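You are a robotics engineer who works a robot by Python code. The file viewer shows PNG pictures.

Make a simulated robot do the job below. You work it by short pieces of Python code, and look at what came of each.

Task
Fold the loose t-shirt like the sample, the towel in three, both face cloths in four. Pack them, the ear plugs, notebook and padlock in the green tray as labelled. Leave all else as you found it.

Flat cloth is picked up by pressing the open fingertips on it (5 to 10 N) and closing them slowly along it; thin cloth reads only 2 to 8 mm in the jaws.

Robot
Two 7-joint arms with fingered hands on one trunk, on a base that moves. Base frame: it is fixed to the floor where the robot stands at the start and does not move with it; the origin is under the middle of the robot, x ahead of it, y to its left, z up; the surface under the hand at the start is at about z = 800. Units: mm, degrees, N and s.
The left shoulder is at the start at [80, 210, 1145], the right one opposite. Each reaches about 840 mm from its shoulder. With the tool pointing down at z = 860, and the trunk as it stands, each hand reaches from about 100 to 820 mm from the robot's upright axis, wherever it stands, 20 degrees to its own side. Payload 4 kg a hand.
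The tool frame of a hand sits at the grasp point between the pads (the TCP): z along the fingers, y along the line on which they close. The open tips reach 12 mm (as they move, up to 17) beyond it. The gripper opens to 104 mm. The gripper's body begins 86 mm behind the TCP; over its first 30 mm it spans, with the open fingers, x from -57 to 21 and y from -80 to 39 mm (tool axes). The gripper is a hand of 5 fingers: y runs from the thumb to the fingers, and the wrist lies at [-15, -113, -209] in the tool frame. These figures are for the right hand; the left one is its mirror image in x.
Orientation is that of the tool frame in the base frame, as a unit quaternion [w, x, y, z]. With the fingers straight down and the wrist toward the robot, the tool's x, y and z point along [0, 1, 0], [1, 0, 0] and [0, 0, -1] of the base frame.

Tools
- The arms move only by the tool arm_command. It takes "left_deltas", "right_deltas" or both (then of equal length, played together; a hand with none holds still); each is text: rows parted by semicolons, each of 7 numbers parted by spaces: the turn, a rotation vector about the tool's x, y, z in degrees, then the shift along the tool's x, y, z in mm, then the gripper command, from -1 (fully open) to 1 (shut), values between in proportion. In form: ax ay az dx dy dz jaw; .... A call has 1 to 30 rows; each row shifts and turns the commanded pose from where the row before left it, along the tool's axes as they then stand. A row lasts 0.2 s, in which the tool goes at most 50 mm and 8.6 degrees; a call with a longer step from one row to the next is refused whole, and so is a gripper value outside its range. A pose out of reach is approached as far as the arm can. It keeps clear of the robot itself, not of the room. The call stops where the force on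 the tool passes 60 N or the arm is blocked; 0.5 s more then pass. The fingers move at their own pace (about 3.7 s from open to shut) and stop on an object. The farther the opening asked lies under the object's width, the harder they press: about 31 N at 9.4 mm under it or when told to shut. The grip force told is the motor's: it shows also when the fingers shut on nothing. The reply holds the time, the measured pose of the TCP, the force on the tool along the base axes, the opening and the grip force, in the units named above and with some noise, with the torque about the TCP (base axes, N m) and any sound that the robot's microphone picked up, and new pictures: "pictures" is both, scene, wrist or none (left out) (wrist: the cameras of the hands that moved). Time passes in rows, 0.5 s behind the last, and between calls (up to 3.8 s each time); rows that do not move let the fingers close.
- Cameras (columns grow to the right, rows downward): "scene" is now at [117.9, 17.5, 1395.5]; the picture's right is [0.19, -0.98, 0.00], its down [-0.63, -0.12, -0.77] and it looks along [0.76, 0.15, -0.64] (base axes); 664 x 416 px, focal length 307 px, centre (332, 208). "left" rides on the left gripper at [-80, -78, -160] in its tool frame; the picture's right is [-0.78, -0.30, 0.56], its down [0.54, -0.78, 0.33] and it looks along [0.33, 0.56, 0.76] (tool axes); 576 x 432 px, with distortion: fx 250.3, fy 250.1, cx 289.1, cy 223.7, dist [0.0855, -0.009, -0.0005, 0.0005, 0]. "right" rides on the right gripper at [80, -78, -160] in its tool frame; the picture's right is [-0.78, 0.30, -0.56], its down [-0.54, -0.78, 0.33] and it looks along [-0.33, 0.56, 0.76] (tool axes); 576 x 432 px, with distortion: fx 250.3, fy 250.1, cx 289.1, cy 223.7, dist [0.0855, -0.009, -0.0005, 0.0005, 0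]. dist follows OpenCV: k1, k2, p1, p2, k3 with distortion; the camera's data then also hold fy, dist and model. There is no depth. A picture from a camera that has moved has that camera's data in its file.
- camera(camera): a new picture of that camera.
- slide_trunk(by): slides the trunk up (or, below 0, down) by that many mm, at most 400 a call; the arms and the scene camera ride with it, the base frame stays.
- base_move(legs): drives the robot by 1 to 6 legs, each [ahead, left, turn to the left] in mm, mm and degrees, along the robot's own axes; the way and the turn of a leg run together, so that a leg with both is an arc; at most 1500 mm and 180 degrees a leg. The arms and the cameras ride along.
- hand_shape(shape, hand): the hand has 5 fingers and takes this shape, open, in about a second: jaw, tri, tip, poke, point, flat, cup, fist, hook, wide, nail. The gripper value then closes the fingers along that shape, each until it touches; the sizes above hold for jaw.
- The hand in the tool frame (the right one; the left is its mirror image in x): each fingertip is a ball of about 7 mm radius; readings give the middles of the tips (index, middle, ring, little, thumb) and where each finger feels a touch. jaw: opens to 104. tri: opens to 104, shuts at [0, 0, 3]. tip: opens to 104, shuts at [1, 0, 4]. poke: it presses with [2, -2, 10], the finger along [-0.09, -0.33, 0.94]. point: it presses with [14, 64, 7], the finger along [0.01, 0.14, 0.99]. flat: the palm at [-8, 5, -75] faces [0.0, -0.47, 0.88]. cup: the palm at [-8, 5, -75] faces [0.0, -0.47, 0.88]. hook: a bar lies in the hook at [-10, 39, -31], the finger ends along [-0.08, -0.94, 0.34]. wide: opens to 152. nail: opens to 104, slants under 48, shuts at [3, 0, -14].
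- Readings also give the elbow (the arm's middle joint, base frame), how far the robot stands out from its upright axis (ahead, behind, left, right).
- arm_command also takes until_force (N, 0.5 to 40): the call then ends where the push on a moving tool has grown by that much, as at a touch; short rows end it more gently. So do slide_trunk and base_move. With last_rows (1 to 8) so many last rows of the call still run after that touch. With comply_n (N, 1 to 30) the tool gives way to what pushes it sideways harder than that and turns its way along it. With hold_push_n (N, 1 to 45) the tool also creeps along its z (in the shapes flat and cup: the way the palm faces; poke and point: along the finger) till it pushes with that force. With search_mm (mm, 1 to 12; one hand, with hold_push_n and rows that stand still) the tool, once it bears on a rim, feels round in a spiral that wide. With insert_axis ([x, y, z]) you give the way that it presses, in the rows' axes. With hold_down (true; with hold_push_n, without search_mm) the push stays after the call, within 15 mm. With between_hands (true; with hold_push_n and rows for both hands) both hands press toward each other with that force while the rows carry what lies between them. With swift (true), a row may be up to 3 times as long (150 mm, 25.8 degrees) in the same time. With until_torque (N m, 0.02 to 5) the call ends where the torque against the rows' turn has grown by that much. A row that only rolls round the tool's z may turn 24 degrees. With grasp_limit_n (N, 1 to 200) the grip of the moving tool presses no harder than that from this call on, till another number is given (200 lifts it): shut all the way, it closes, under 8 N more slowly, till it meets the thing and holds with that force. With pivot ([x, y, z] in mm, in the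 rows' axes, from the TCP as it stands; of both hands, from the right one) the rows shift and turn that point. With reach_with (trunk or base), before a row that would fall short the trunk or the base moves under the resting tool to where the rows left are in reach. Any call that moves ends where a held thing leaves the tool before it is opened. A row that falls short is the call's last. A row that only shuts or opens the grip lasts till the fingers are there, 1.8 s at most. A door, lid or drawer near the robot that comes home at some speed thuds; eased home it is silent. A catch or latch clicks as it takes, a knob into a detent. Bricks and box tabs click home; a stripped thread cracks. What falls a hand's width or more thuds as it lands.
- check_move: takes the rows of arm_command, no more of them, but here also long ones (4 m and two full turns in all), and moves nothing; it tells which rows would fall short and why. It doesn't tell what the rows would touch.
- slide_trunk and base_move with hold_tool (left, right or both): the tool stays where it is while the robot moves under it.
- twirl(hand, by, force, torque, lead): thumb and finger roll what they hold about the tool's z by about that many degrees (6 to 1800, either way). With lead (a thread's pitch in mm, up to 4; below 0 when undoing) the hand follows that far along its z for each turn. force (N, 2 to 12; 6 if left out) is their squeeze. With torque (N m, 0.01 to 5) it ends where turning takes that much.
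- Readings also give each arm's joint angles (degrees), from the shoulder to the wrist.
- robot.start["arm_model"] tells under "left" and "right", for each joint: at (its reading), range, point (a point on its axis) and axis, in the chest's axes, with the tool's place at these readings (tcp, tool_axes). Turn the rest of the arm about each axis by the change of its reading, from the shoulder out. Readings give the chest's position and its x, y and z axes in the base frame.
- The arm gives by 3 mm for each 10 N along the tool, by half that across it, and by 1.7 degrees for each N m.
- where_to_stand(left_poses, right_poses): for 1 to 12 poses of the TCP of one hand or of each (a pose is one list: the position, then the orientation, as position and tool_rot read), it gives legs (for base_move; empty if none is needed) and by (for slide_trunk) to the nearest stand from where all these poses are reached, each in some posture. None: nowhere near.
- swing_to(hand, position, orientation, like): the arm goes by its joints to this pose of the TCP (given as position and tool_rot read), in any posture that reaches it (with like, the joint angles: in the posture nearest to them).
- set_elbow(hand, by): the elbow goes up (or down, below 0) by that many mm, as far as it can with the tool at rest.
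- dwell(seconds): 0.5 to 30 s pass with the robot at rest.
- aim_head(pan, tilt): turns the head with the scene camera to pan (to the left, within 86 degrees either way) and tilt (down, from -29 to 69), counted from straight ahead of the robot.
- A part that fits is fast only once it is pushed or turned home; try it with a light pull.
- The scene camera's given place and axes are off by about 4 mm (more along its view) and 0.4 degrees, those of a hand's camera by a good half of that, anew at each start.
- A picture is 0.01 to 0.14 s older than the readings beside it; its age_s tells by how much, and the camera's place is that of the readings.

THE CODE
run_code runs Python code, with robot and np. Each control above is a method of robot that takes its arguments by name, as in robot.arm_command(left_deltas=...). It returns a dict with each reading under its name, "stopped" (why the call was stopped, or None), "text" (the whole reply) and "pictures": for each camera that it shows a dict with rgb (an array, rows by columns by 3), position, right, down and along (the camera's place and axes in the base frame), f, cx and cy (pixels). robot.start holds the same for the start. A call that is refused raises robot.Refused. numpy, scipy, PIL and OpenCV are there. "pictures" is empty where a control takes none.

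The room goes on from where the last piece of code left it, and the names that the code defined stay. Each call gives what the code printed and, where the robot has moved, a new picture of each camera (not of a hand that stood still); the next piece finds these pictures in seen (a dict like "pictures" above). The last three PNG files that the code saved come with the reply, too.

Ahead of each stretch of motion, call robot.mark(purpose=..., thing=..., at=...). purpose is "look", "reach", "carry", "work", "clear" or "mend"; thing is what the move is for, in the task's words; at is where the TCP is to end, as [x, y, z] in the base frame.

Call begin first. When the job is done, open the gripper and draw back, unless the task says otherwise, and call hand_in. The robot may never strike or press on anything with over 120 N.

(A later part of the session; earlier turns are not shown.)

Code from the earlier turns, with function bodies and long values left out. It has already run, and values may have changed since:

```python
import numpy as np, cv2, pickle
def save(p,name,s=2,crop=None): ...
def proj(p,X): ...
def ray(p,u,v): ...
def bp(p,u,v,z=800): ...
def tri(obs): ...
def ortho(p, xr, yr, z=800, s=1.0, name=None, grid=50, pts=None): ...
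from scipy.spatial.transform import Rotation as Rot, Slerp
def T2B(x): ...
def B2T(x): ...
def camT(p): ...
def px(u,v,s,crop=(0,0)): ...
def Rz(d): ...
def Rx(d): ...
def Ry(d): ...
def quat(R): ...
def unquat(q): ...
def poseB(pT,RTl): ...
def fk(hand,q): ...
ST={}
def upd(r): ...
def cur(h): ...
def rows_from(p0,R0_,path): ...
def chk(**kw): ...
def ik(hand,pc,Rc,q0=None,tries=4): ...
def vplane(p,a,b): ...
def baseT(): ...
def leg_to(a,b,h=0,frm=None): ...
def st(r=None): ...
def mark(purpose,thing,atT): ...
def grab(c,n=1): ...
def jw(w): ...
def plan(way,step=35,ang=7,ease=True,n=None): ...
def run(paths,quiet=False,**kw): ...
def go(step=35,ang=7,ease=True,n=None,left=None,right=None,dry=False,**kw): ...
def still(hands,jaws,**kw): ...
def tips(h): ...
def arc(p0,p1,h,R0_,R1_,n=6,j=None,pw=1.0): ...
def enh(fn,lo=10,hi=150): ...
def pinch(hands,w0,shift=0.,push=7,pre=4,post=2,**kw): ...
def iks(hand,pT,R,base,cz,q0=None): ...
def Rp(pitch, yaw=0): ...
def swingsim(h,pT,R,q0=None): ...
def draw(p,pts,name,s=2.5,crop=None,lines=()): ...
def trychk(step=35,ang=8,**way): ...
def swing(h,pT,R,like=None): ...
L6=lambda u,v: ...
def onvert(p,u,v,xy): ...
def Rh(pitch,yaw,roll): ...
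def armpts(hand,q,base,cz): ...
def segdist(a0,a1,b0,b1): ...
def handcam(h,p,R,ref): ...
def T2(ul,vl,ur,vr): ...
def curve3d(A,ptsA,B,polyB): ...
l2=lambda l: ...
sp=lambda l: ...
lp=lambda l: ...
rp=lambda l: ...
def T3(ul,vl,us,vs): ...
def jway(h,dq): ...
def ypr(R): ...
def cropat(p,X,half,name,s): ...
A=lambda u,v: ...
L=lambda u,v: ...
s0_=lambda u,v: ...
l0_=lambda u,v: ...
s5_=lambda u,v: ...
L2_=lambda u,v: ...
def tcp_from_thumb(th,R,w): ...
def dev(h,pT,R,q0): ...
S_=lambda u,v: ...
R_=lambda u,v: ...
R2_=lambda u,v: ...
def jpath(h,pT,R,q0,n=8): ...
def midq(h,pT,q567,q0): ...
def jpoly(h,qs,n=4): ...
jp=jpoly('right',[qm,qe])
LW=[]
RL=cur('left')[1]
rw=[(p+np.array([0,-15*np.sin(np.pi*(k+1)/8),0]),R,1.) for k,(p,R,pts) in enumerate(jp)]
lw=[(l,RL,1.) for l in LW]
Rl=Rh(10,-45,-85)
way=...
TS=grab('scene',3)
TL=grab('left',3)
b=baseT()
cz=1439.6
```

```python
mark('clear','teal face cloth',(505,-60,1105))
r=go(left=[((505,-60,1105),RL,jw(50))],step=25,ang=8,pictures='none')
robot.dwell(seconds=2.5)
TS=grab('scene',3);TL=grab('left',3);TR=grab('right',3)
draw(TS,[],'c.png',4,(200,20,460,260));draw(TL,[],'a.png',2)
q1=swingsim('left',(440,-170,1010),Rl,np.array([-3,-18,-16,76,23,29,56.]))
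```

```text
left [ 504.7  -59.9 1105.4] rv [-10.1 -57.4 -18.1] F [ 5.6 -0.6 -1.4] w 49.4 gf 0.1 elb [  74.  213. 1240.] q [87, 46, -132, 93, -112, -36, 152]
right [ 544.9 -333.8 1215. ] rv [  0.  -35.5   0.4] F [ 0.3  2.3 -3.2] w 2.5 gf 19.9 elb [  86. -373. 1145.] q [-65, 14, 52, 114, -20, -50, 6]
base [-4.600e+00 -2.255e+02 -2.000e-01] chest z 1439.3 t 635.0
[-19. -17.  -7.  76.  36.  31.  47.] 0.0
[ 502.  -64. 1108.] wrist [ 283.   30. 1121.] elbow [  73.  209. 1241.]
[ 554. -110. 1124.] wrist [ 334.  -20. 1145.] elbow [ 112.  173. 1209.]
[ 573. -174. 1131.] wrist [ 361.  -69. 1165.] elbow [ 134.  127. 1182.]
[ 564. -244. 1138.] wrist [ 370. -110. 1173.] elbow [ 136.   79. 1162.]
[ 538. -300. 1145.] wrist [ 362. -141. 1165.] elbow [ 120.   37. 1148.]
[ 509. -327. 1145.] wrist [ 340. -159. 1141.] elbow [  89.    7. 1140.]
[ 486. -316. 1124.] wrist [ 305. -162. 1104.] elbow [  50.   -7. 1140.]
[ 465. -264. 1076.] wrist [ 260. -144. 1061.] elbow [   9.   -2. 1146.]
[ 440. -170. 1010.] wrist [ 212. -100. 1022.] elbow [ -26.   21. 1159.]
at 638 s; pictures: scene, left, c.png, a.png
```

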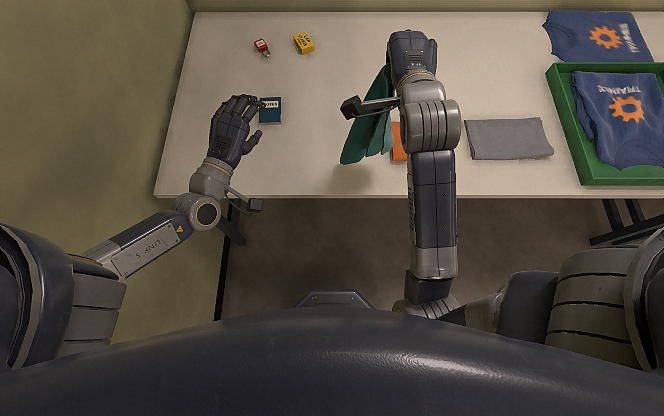

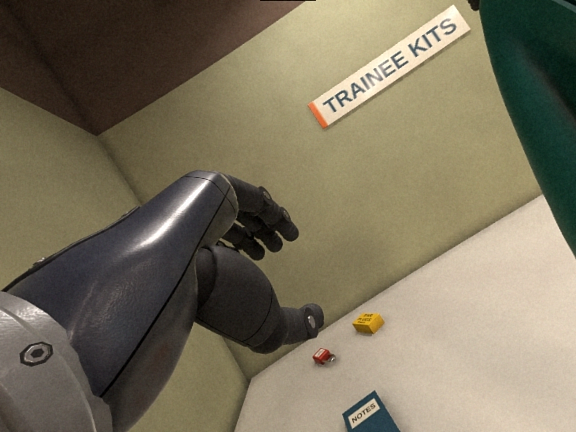

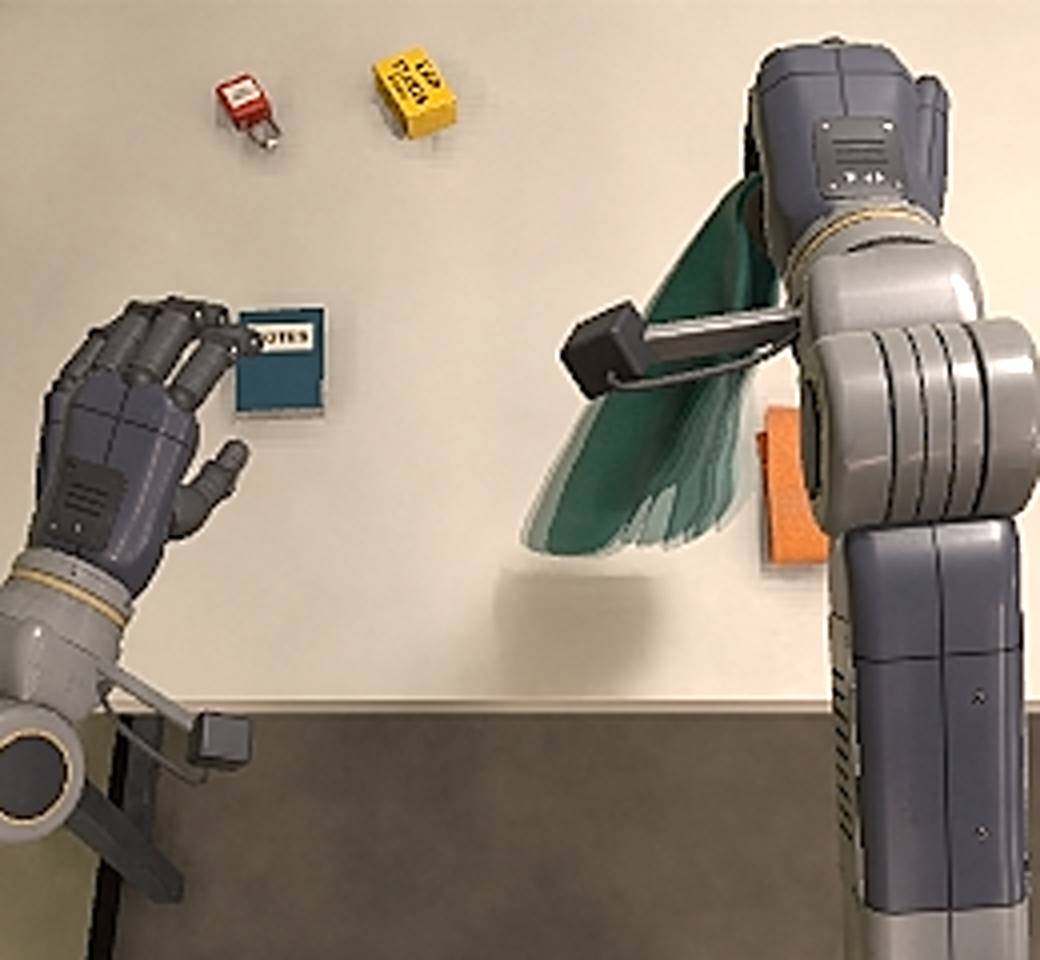

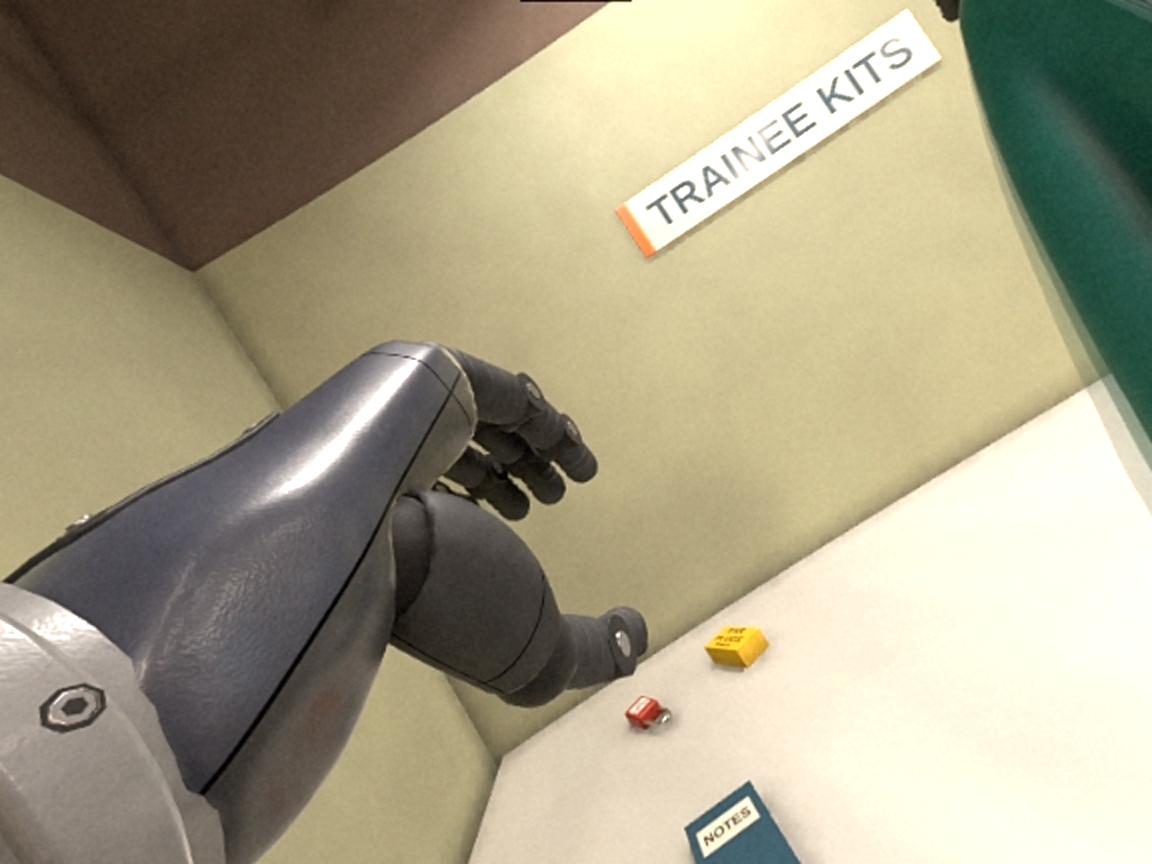

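```python
for mid in [Rp(62,-20),Rp(60,-35),Rp(70,-25)]:
    trychk(left=[((480,-70,1070),mid,jw(50)),((440,-170,1010),Rl,jw(50))])
for pT,R in [((430,-60,1010),Rl),((450,-30,1030),Rh(20,-30,-85)),((450,-80,1010),Rh(10,-20,-85))]:
    q1=dev('left',pT,R,np.array([-3,-18,-16,76,23,29,56.]))
```

```text
16 ['left hand would fall short: row 12, 13, 14, 15, 16 (row 12: joint 7 at its end (1 is at the shoulder); short by 12.0 mm and 7.0 degrees; another posture of the arm reaches the last pose; with reach_wi']
17 ['every row is in reach']
18 ['left hand would fall short: row 13, 14, 15, 16, 17, 18 (row 13: joint 7 at its end (1 is at the shoulder); short by 5.0 mm and 3.0 degrees; another posture of the arm reaches the last pose; with reach']
(430, -60, 1010) [-30. -25.  18.  79.  11.  29.  79.] 0.0 dev 219.0 sink 0.0 bmax -60.0
(450, -30, 1030) [  2. -24.  -2.  92.  42.  13.  33.] 0.0 dev 167.0 sink 0.0 bmax -30.0
(450, -80, 1010) [  3. -18. -22.  75.  55.  45.  30.] 0.0 dev 234.0 sink 0.0 bmax -64.0
at 642 s; pictures: scene
```

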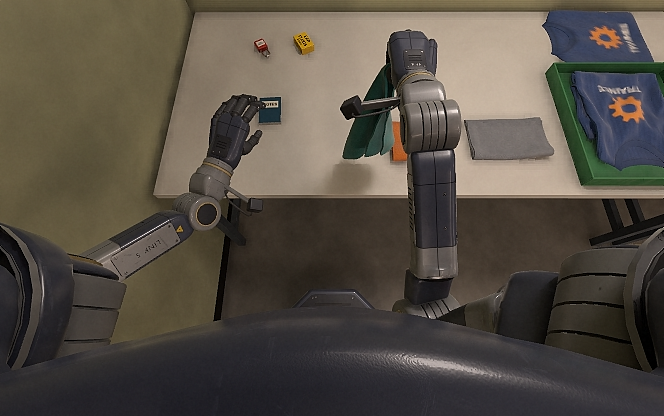

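```python
mark('reach','teal face cloth',(440,-170,1010))
r=go(left=[((480,-70,1070),Rp(60,-35),jw(50)),((440,-170,1010),Rl,jw(50))],step=35,ang=8,pictures='none')
TS=grab('scene',4);TL=grab('left',4);TR=grab('right',4)
draw(TS,[],'c.png',7,(310,50,430,180));draw(TL,[],'a.png',2);draw(TR,[],'b.png',2)
```

```text
left [ 439.3 -170.5 1009.8] rv [-73.6 -34.   33.1] F [ 6.3  1.4 -3.1] w 49.6 gf 0.0 elb [ 107.  136. 1180.] q [74, 27, -146, 77, 92, 60, 28]
right [ 545.2 -334.4 1214.8] rv [ -0.  -35.4   0.2] F [ 1.   2.4 -4.7] w 2.5 gf 20.1 elb [  86. -373. 1145.] q [-65, 14, 52, 114, -20, -50, 7]
base [-4.700e+00 -2.256e+02 -2.000e-01] chest z 1439.6 t 646.7
at 648 s; pictures: scene, left, c.png, a.png, b.png
```

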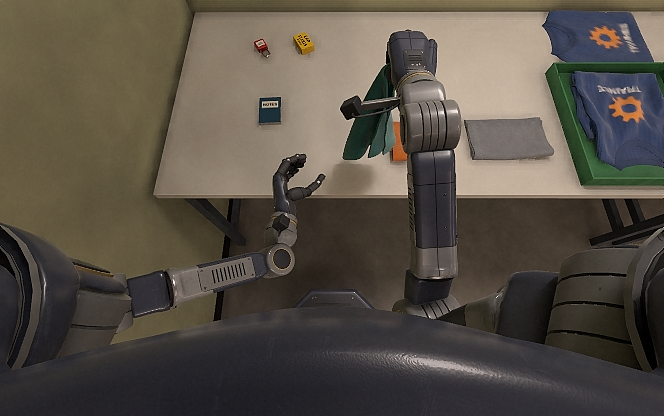

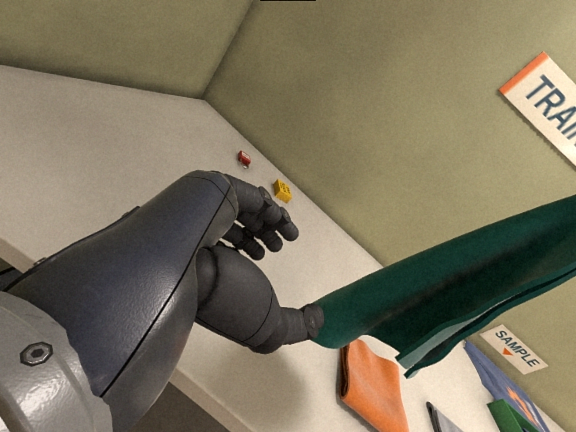

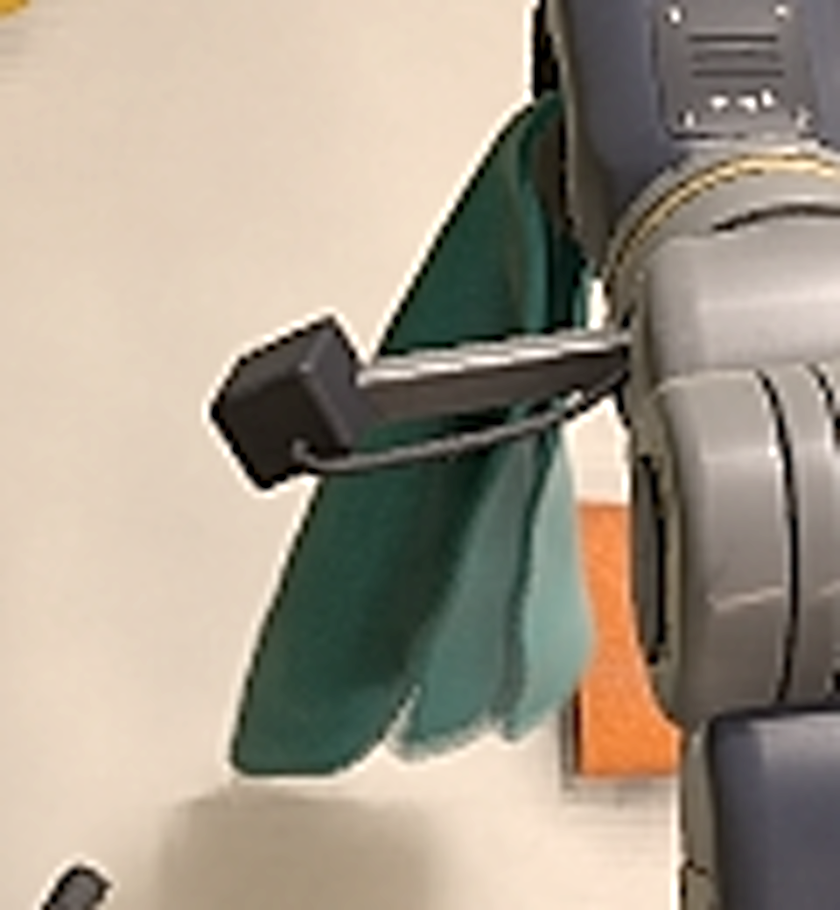

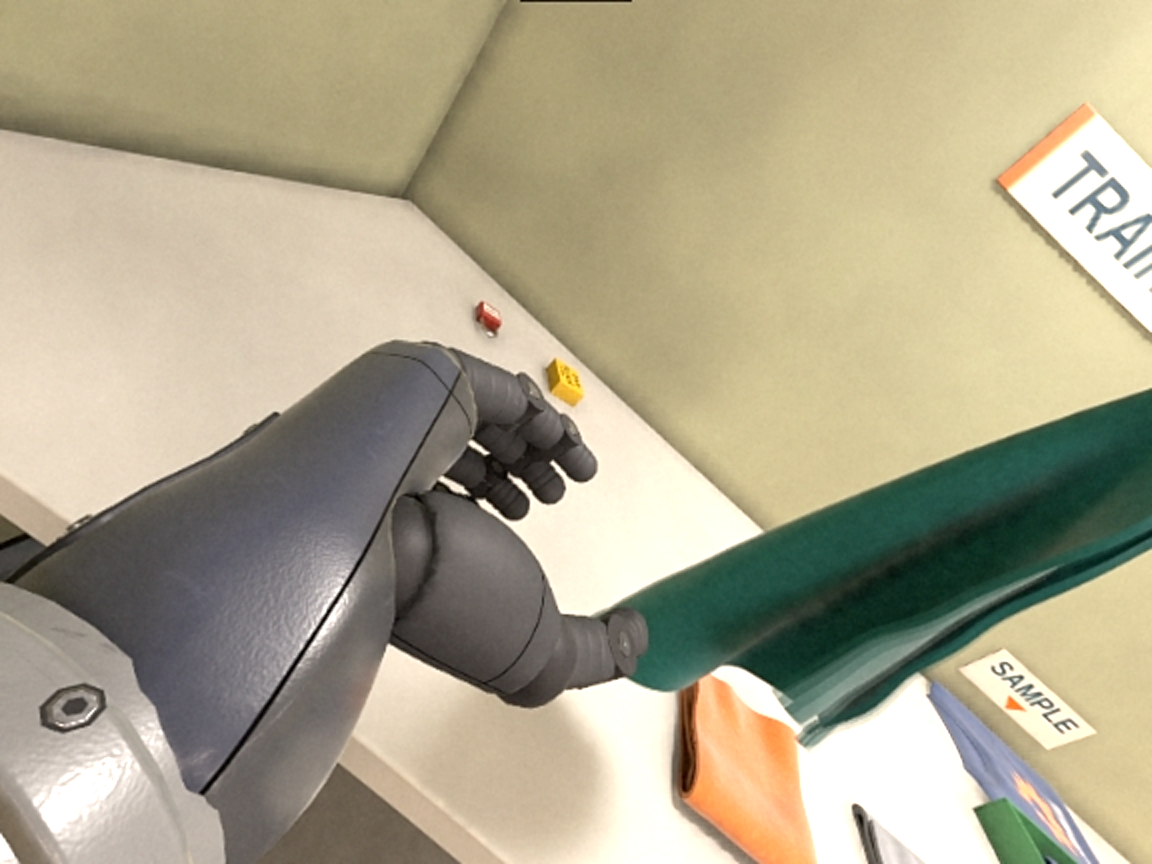

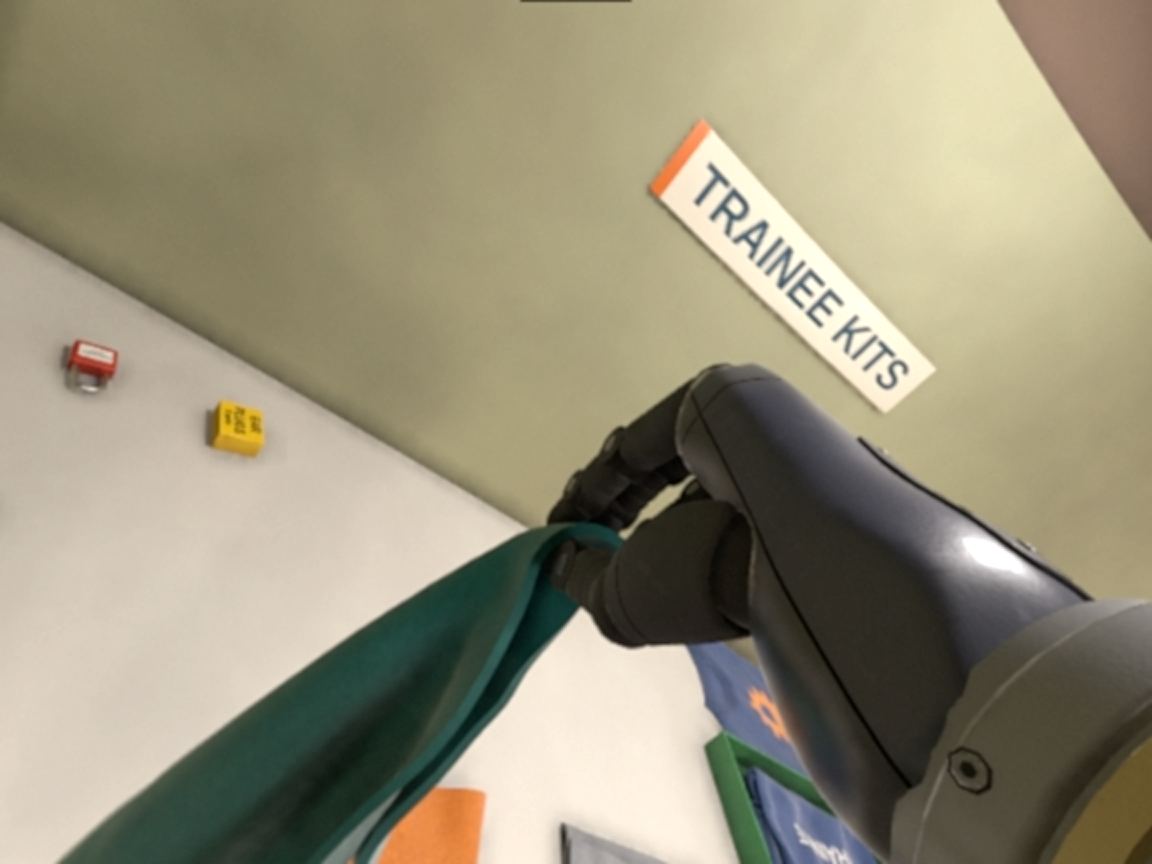

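```python
robot.dwell(seconds=4.0)
TS=grab('scene',3);TL=grab('left',3);TR=grab('right',3)
draw(TS,[],'c.png',8,(325,55,425,175));draw(TL,[],'a.png',4,(290,180,576,400));enh('a.png',5,170);draw(TR,[],'b.png',4,(20,240,330,432));enh('b.png',5,170)
```

```text
at 653 s; pictures: scene, c.png, a.png, b.png
```

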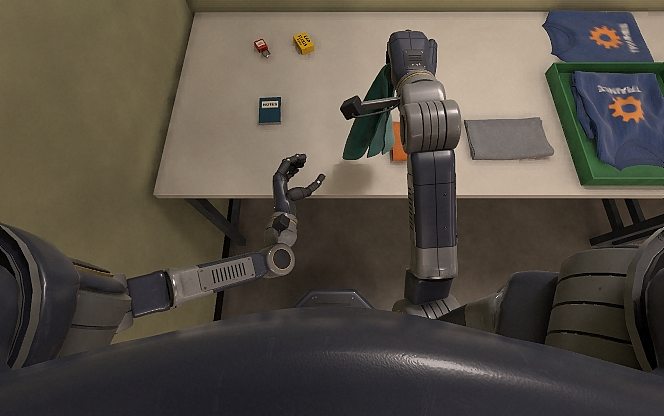

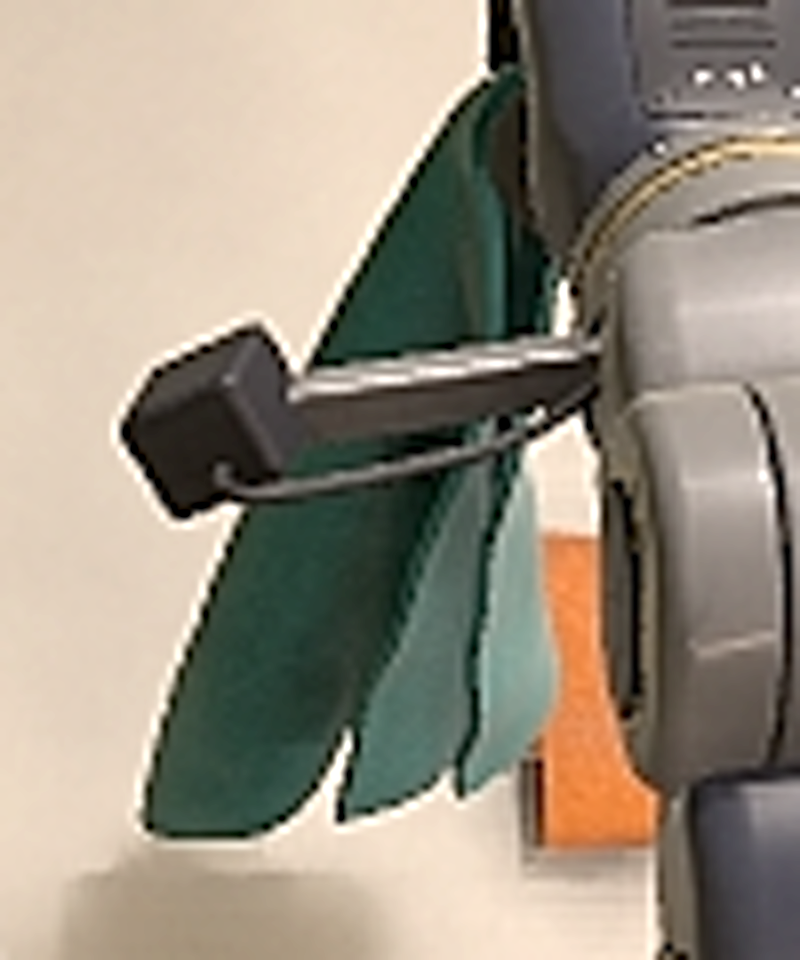

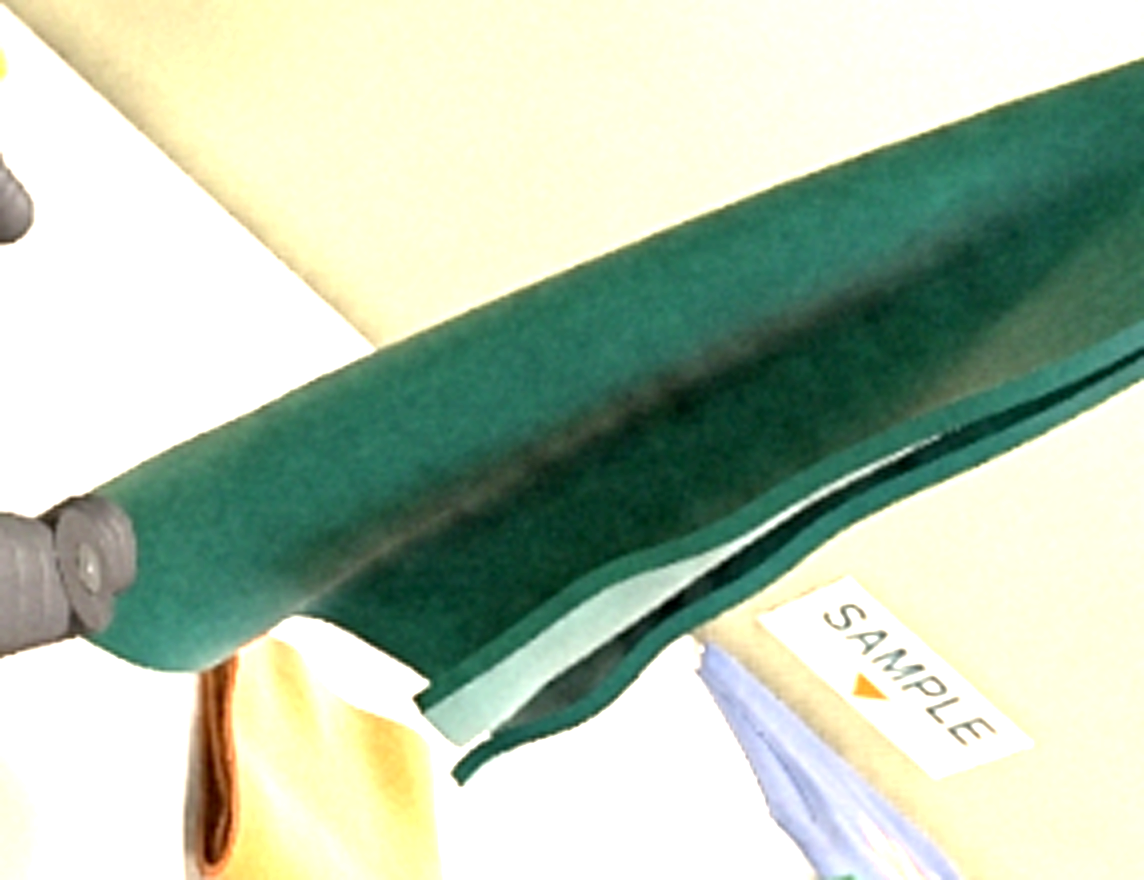

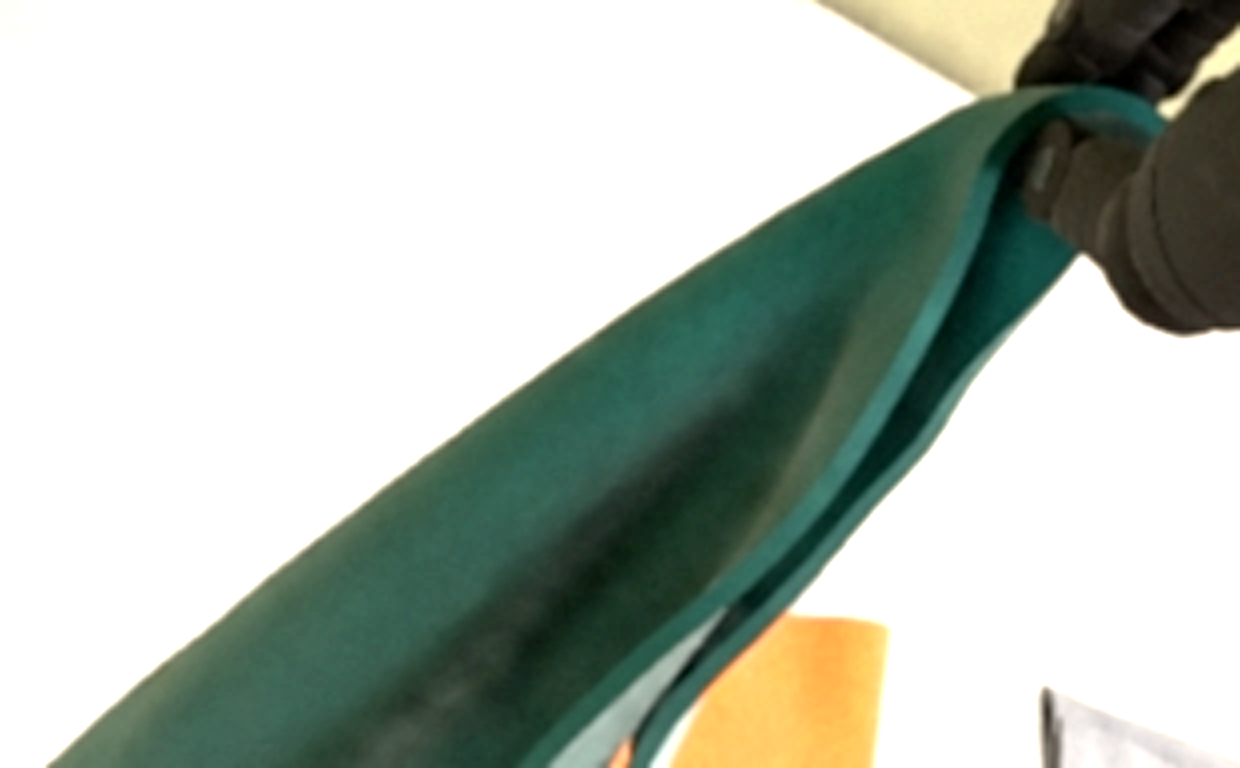

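```python
S_=lambda u,v:px(u,v,8,(325,55));L_=lambda u,v:px(u,v,4,(290,180));R_=lambda u,v:px(u,v,4,(20,240))
print('c1',tri([(TS,*S_(340,822)),(TL,*L_(419,704))]))
print('c2',tri([(TS,*S_(460,797)),(TL,*L_(458,780))]))
print('E1');e1=curve3d(TL,[L_(*q) for q in [(470,675),(530,632),(600,580),(700,540),(800,475),(900,430)]],TS,[S_(*q) for q in [(338,822),(346,760),(356,700),(385,655),(412,590),(440,520),(470,450),(490,350),(490,250)]])
print('E2');e2=curve3d(TL,[L_(*q) for q in [(490,748),(580,708),(650,640),(750,580),(830,520)]],TS,[S_(*q) for q in [(460,797),(472,730),(474,650),(487,570),(500,500),(515,440),(540,340)]])
print('bottom');e3=curve3d(TS,[S_(*q) for q in [(370,815),(400,805),(430,787),(450,768)]],TL,[L_(*q) for q in [(422,710),(440,730),(460,745),(490,735),(430,682),(380,645),(300,615)]])
print('lobe',tri([(TS,*S_(240,838)),(TL,*L_(170,668))]))
```

```text
c1 (array([ 478.6, -310. ,  988.2]), array([1.6, 1.6]))
c2 (array([ 499.7, -352.4,  966.6]), array([0.8, 0.8]))
E1
(array([ 481.6, -310.3, 1002.9]), array([0.1, 0.1]))
(array([ 484.6, -310.3, 1020.2]), array([0., 0.]))
(array([ 490.7, -312.2, 1038.9]), array([0., 0.]))
(array([ 495.9, -319.1, 1059.9]), array([0.1, 0.1]))
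(array([ 508.5, -326.8, 1082.9]), array([0., 0.]))
(array([ 511.7, -330.5, 1103.2]), array([0., 0.]))
E2
(array([ 506.6, -353.8,  977.3]), array([0., 0.]))
(array([ 503. , -350.9, 1005.8]), array([0.1, 0.1]))
(array([ 508.6, -347.8, 1030. ]), array([0., 0.]))
(array([ 509.6, -345.9, 1057.5]), array([0.1, 0.1]))
(array([ 515.3, -346. , 1079.1]), array([0., 0.]))
bottom
(array([ 480. , -320.4,  987.4]), array([0., 0.]))
(array([ 486.5, -330.3,  983.3]), array([0.5, 0.5]))
(array([ 497.5, -341.2,  976.5]), array([0.8, 0.8]))
(array([ 506.7, -349.3,  971.5]), array([0., 0.]))
lobe (array([ 506.8, -285.5,  926. ]), array([1., 1.]))
at 653 s; pictures: none, as the robot has not moved
```

```python
lob=curve3d(TS,[S_(*q) for q in [(146,830),(190,838),(240,838),(280,820),(310,790),(335,745),(348,725)]],TL,[L_(*q) for q in [(20,560),(50,610),(90,642),(130,662),(170,668),(210,665),(245,648),(290,618),(320,616)]])
ap=np.array([548,-332,1212.])
for q,_ in lob: print((ap+(q-ap)*(1212-1003)/(1212-q[2])).round())
print('cam',TL['position'],TS['position'])
for u,v in [(100,490),(230,420),(380,350),(300,600),(400,545),(500,490)]:
    print((u,v),[ (TL['position']+ray(TL,*L_(u,v))*t).round() for t in (300,330,360)])
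```

```text
(array([ 528.7, -254.4,  895.6]), array([0.1, 0.1]))
(array([ 525.3, -269.8,  896. ]), array([0.1, 0.1]))
(array([ 518.5, -286.5,  907.5]), array([0., 0.]))
(array([ 525.8, -300.2,  908.3]), array([0.8, 0.8]))
(array([ 548.6, -313.8,  889.4]), array([0., 0.]))
(array([ 605.3, -331.5,  829.4]), array([0.1, 0.1]))
(array([ 547.3, -322.5,  933.7]), array([0., 0.]))
[ 535. -281. 1003.]
[ 533. -291. 1003.]
[ 528. -301. 1003.]
[ 533. -310. 1003.]
[ 548. -320. 1003.]
[ 579. -332. 1003.]
[ 547. -325. 1003.]
cam [ 277.61899635 -127.95914531 1110.8       ] [  84.52182727 -222.22182772 1653.5       ]
(100, 490) [array([ 510., -233.,  953.]), array([ 533., -243.,  937.]), array([ 556., -254.,  921.])]
(230, 420) [array([ 525., -247.,  989.]), array([ 550., -258.,  977.]), array([ 574., -270.,  965.])]
(380, 350) [array([ 535., -260., 1031.]), array([ 560., -274., 1023.]), array([ 586., -287., 1015.])]
(300, 600) [array([ 497., -283.,  978.]), array([ 519., -299.,  964.]), array([ 541., -314.,  951.])]
(400, 545) [array([ 506., -291., 1005.]), array([ 529., -307.,  994.]), array([ 552., -324.,  983.])]
(500, 490) [array([ 512., -297., 1032.]), array([ 536., -314., 1024.]), array([ 559., -331., 1016.])]
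at 653 s; pictures: none, as the robot has not moved
```

```python
Rg=Rh(13,-48,-85);print(Rg.round(2))
c1=np.array([478.6,-310,988.2]);G=c1+22*np.array([.22,-.03,.97])+21*np.array([.35,-.88,-.3]);print(G)
trychk(left=[(G-55*Rg[:,2],Rg,jw(36)),(G,Rg,jw(34))])
mark('reach','teal face cloth',G)
r=robot.set_elbow(hand='left',by=-40);upd(r);st(r)
```

```text
[[-0.09  0.75  0.65]
 [ 0.22  0.65 -0.72]
 [-0.97  0.08 -0.22]]
[ 490.79 -329.14 1003.24]
7 ['every row is in reach']
left [ 438.9 -170.5 1009.9] rv [-73.6 -34.   33.1] F [ 6.5  1.4 -3.1] w 49.6 gf 0.1 elb [ 107.  136. 1180.] q [74, 27, -146, 77, 92, 60, 28]
right [ 544.8 -334.4 1215. ] rv [ -0.  -35.4   0.2] F [ 2.5  2.8 -3.3] w 2.5 gf 19.6 elb [  86. -373. 1145.] q [-65, 14, 52, 114, -20, -50, 7]
base [-4.600e+00 -2.255e+02 -2.000e-01] chest z 1439.6 t 653.7
at 654 s; pictures: scene
```

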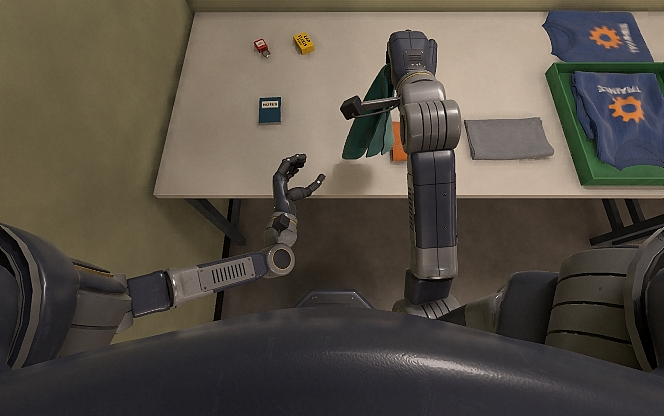

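```python
pre=G-70*Rg[:,2];print(pre)
for q0 in ([-3,-18,-16,76,23,29,56.],[30,0,-60,60,50,30,40.]):
    q1=swingsim('left',pre,Rg,np.array(q0))
b=baseT()
print(iks('left',G,Rg,b,1439.6,np.array(ST['left_joint angles'],float)))
for pT,R in [((530,-110,1130),Rp(50,0)),((700,-110,900),Rp(50,0))]:
    print(iks('left',pT,R,b,1439.6,np.array(ST['left_joint angles'],float)))
```

```text
[ 445.15134174 -278.45313498 1018.9865738 ]
[  1.  -8. -43.  72.  62.  36.  19.] 0.0
[ 436. -175. 1012.] wrist [ 209. -104. 1024.] elbow [ 106.  132. 1180.]
[ 464. -216. 1051.] wrist [ 239. -138. 1042.] elbow [ 116.  105. 1168.]
[ 481. -249. 1084.] wrist [ 258. -169. 1059.] elbow [ 119.   79. 1158.]
[ 490. -274. 1105.] wrist [ 268. -193. 1072.] elbow [ 114.   53. 1150.]
[ 492. -291. 1114.] wrist [ 270. -211. 1080.] elbow [ 102.   30. 1144.]
[ 489. -301. 1109.] wrist [ 266. -221. 1081.] elbow [  85.   12. 1141.]
[ 480. -302. 1090.] wrist [ 256. -222. 1074.] elbow [  64.   -0. 1140.]
[ 465. -295. 1059.] wrist [ 241. -215. 1060.] elbow [  41.   -5. 1141.]
[ 445. -278. 1019.] wrist [ 222. -198. 1042.] elbow [  17.   -4. 1145.]
[ 12. -10. -50.  72.  57.  33.  22.] 0.0
[ 436. -175. 1012.] wrist [ 209. -104. 1024.] elbow [ 106.  132. 1180.]
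[ 462. -215. 1050.] wrist [ 237. -137. 1041.] elbow [ 113.  106. 1168.]
[ 479. -247. 1081.] wrist [ 256. -166. 1057.] elbow [ 113.   79. 1158.]
[ 488. -270. 1102.] wrist [ 266. -189. 1069.] elbow [ 107.   53. 1150.]
[ 491. -286. 1111.] wrist [ 270. -205. 1077.] elbow [  95.   30. 1144.]
[ 489. -295. 1107.] wrist [ 266. -215. 1078.] elbow [  78.   11. 1141.]
[ 481. -297. 1089.] wrist [ 257. -217. 1072.] elbow [  57.   -4. 1140.]
[ 467. -292. 1059.] wrist [ 242. -212. 1059.] elbow [  33.  -12. 1142.]
[ 445. -278. 1019.] wrist [ 222. -198. 1042.] elbow [   7.  -15. 1147.]
l q[78, -26, -87, 55, 4, 28, 49] e0 elb[27, -140, 1170]
l q[68, 29, -111, 105, 137, 50, -106] e0 elb[115, 132, 1182]
l q[-12, 42, 60, 2, -41, 34, -12] e13 elb[259, -74, 1211]
at 654 s; pictures: none, as the robot has not moved
```

```python
pre=G-120*Rg[:,2];print(pre)
q1=swingsim('left',pre,Rg,np.array([-20,-15,0,76,23,29,56.]))
```

```text
[ 412.55230013 -242.24823139 1030.23412652]
[-19. -17. -21.  81.  60.  34.  21.] 0.0
[ 436. -175. 1012.] wrist [ 209. -104. 1024.] elbow [ 106.  132. 1180.]
[ 465. -231. 1068.] wrist [ 241. -151. 1052.] elbow [ 118.   99. 1166.]
[ 478. -272. 1114.] wrist [ 257. -190. 1078.] elbow [ 118.   65. 1154.]
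[ 480. -300. 1143.] wrist [ 261. -219. 1097.] elbow [ 107.   36. 1146.]
[ 475. -314. 1152.] wrist [ 255. -234. 1107.] elbow [  87.   13. 1141.]
[ 465. -316. 1141.] wrist [ 243. -237. 1105.] elbow [ 6.00e+01 -1.00e+00  1.14e+03]
[ 450. -305. 1113.] wrist [ 226. -227. 1093.] elbow [  31.   -3. 1143.]
[ 431. -282. 1073.] wrist [ 207. -202. 1074.] elbow [   2.    6. 1149.]
[ 413. -242. 1030.] wrist [ 189. -161. 1053.] elbow [ -22.   25. 1158.]
at 654 s; pictures: none, as the robot has not moved
```

```python
pre=G-55*Rg[:,2]
trychk(left=[(pre,Rg,jw(36)),(G,Rg,jw(34)),((510,-200,1100),Rh(30,-30,-45),1),((530,-110,1130),Rp(50,0),1)])
r=go(left=[((435,-235,1018),Rg,jw(40)),(pre,Rg,jw(36))],step=25,ang=6,pictures='none')
TS=grab('scene',3);TL2=grab('left',4)
draw(TS,[c1],'c.png',8,(305,75,425,195));draw(TL2,[c1,G,(481.6,-310.3,1002.9),(484.6,-310.3,1020.2),(486.5,-330.3,983.3),(499.7,-352.4,966.6)],'a.png',4,(200,150,480,390));enh('a.png',5,200)
```

```text
16 ['every row is in reach']
left [ 456.2 -288.6 1015.6] rv [-71.6 -31.4  31.2] F [ 5.3  0.3 -3.4] w 35.4 gf 0.1 elb [  78.   29. 1142.] q [63, 5, -121, 69, 82, 47, 14]
right [ 545.  -334.6 1214.9] rv [ -0.  -35.4   0.2] F [ 0.4  2.4 -2.3] w 2.5 gf 20.1 elb [  86. -373. 1145.] q [-65, 14, 52, 114, -20, -50, 7]
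base [-4.600e+00 -2.255e+02 -2.000e-01] chest z 1439.6 t 655.5
at 656 s; pictures: scene, left, c.png, a.png
```

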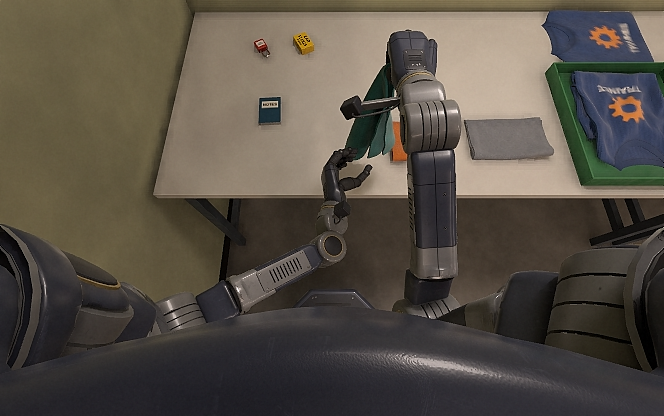

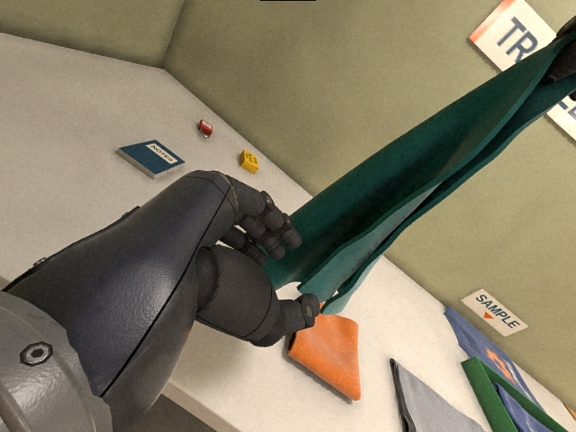

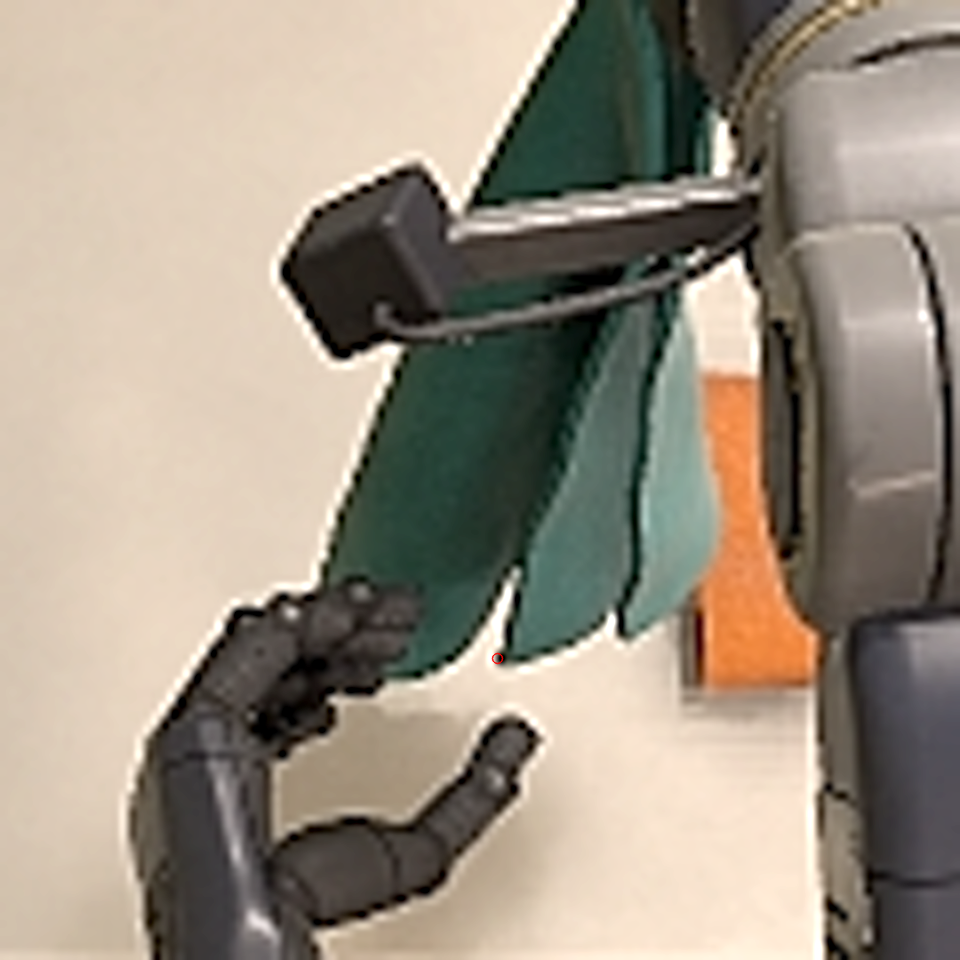

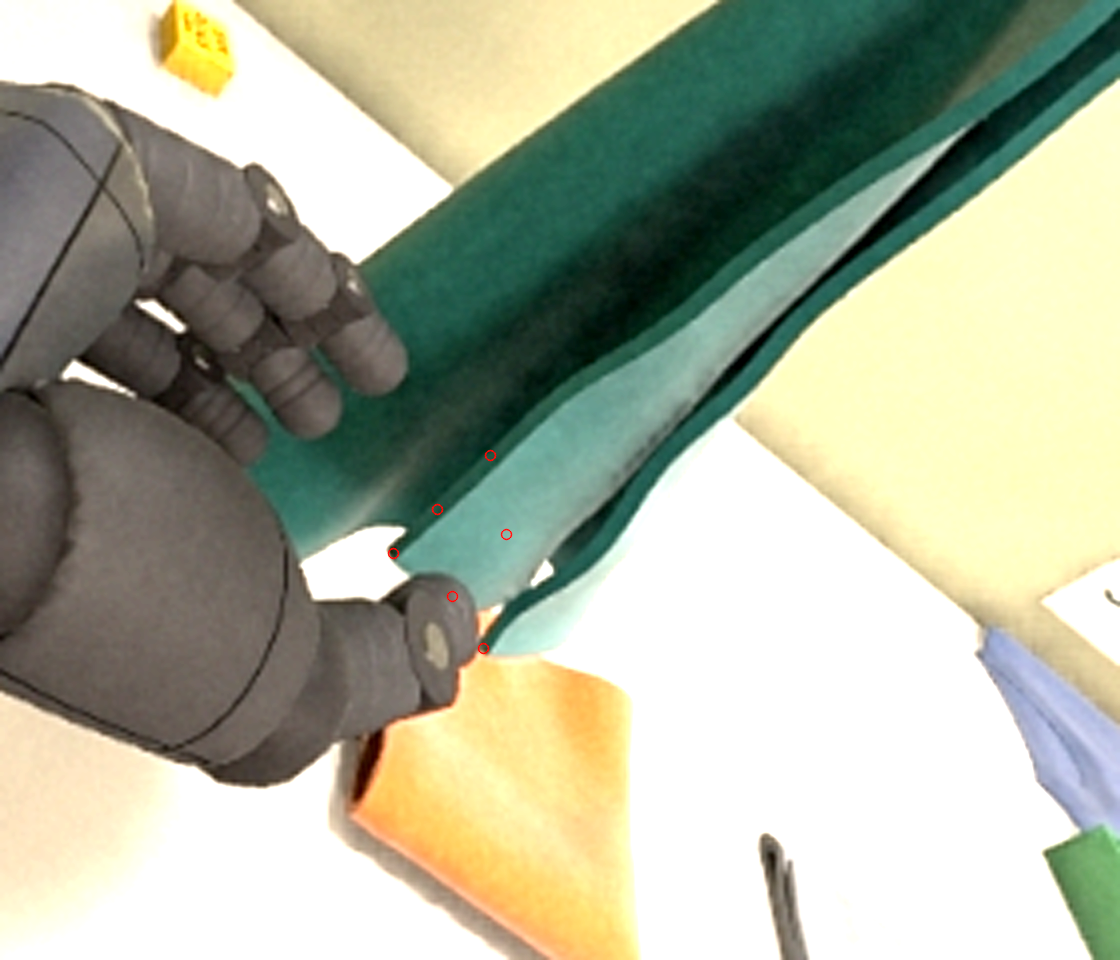

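```python
Rg2=Rh(13,-52,-85);Gt=G-2*Rg2[:,2]
r=go(left=[(G-28*Rg[:,2]+3*Rg[:,1],Rg,jw(34)),(Gt+1*Rg2[:,1],Rg2,jw(32))],step=14,ang=5,pictures='none',quiet=True)
r=go(left=[(Gt+1.5*Rg2[:,1],Rg2,1.)],n=6,ease=False,pictures='none',quiet=True)
r=still(['left'],[1,1,1],pictures='none')
TS=grab('scene',3);TL2=grab('left',4)
draw(TS,[c1],'c.png',8,(305,75,425,195));draw(TL2,[c1],'a.png',4,(200,150,480,390));enh('a.png',5,200)
```

```text
left [ 490.1 -326.7 1003.8] rv [-72.4 -28.6  27.8] F [ 5.2  1.6 -2.1] w 4.1 gf 20.3 elb [  53.  -59. 1144.] q [84, -11, -117, 58, 43, 30, 31]
right [ 544.9 -335.3 1214.9] rv [  0.1 -35.4   0.2] F [ 1.   2.5 -1.9] w 2.5 gf 19.9 elb [  86. -373. 1145.] q [-65, 14, 52, 114, -20, -50, 7]
base [-4.600e+00 -2.255e+02 -2.000e-01] chest z 1439.6 t 661.9
at 662 s; pictures: scene, left, c.png, a.png
```

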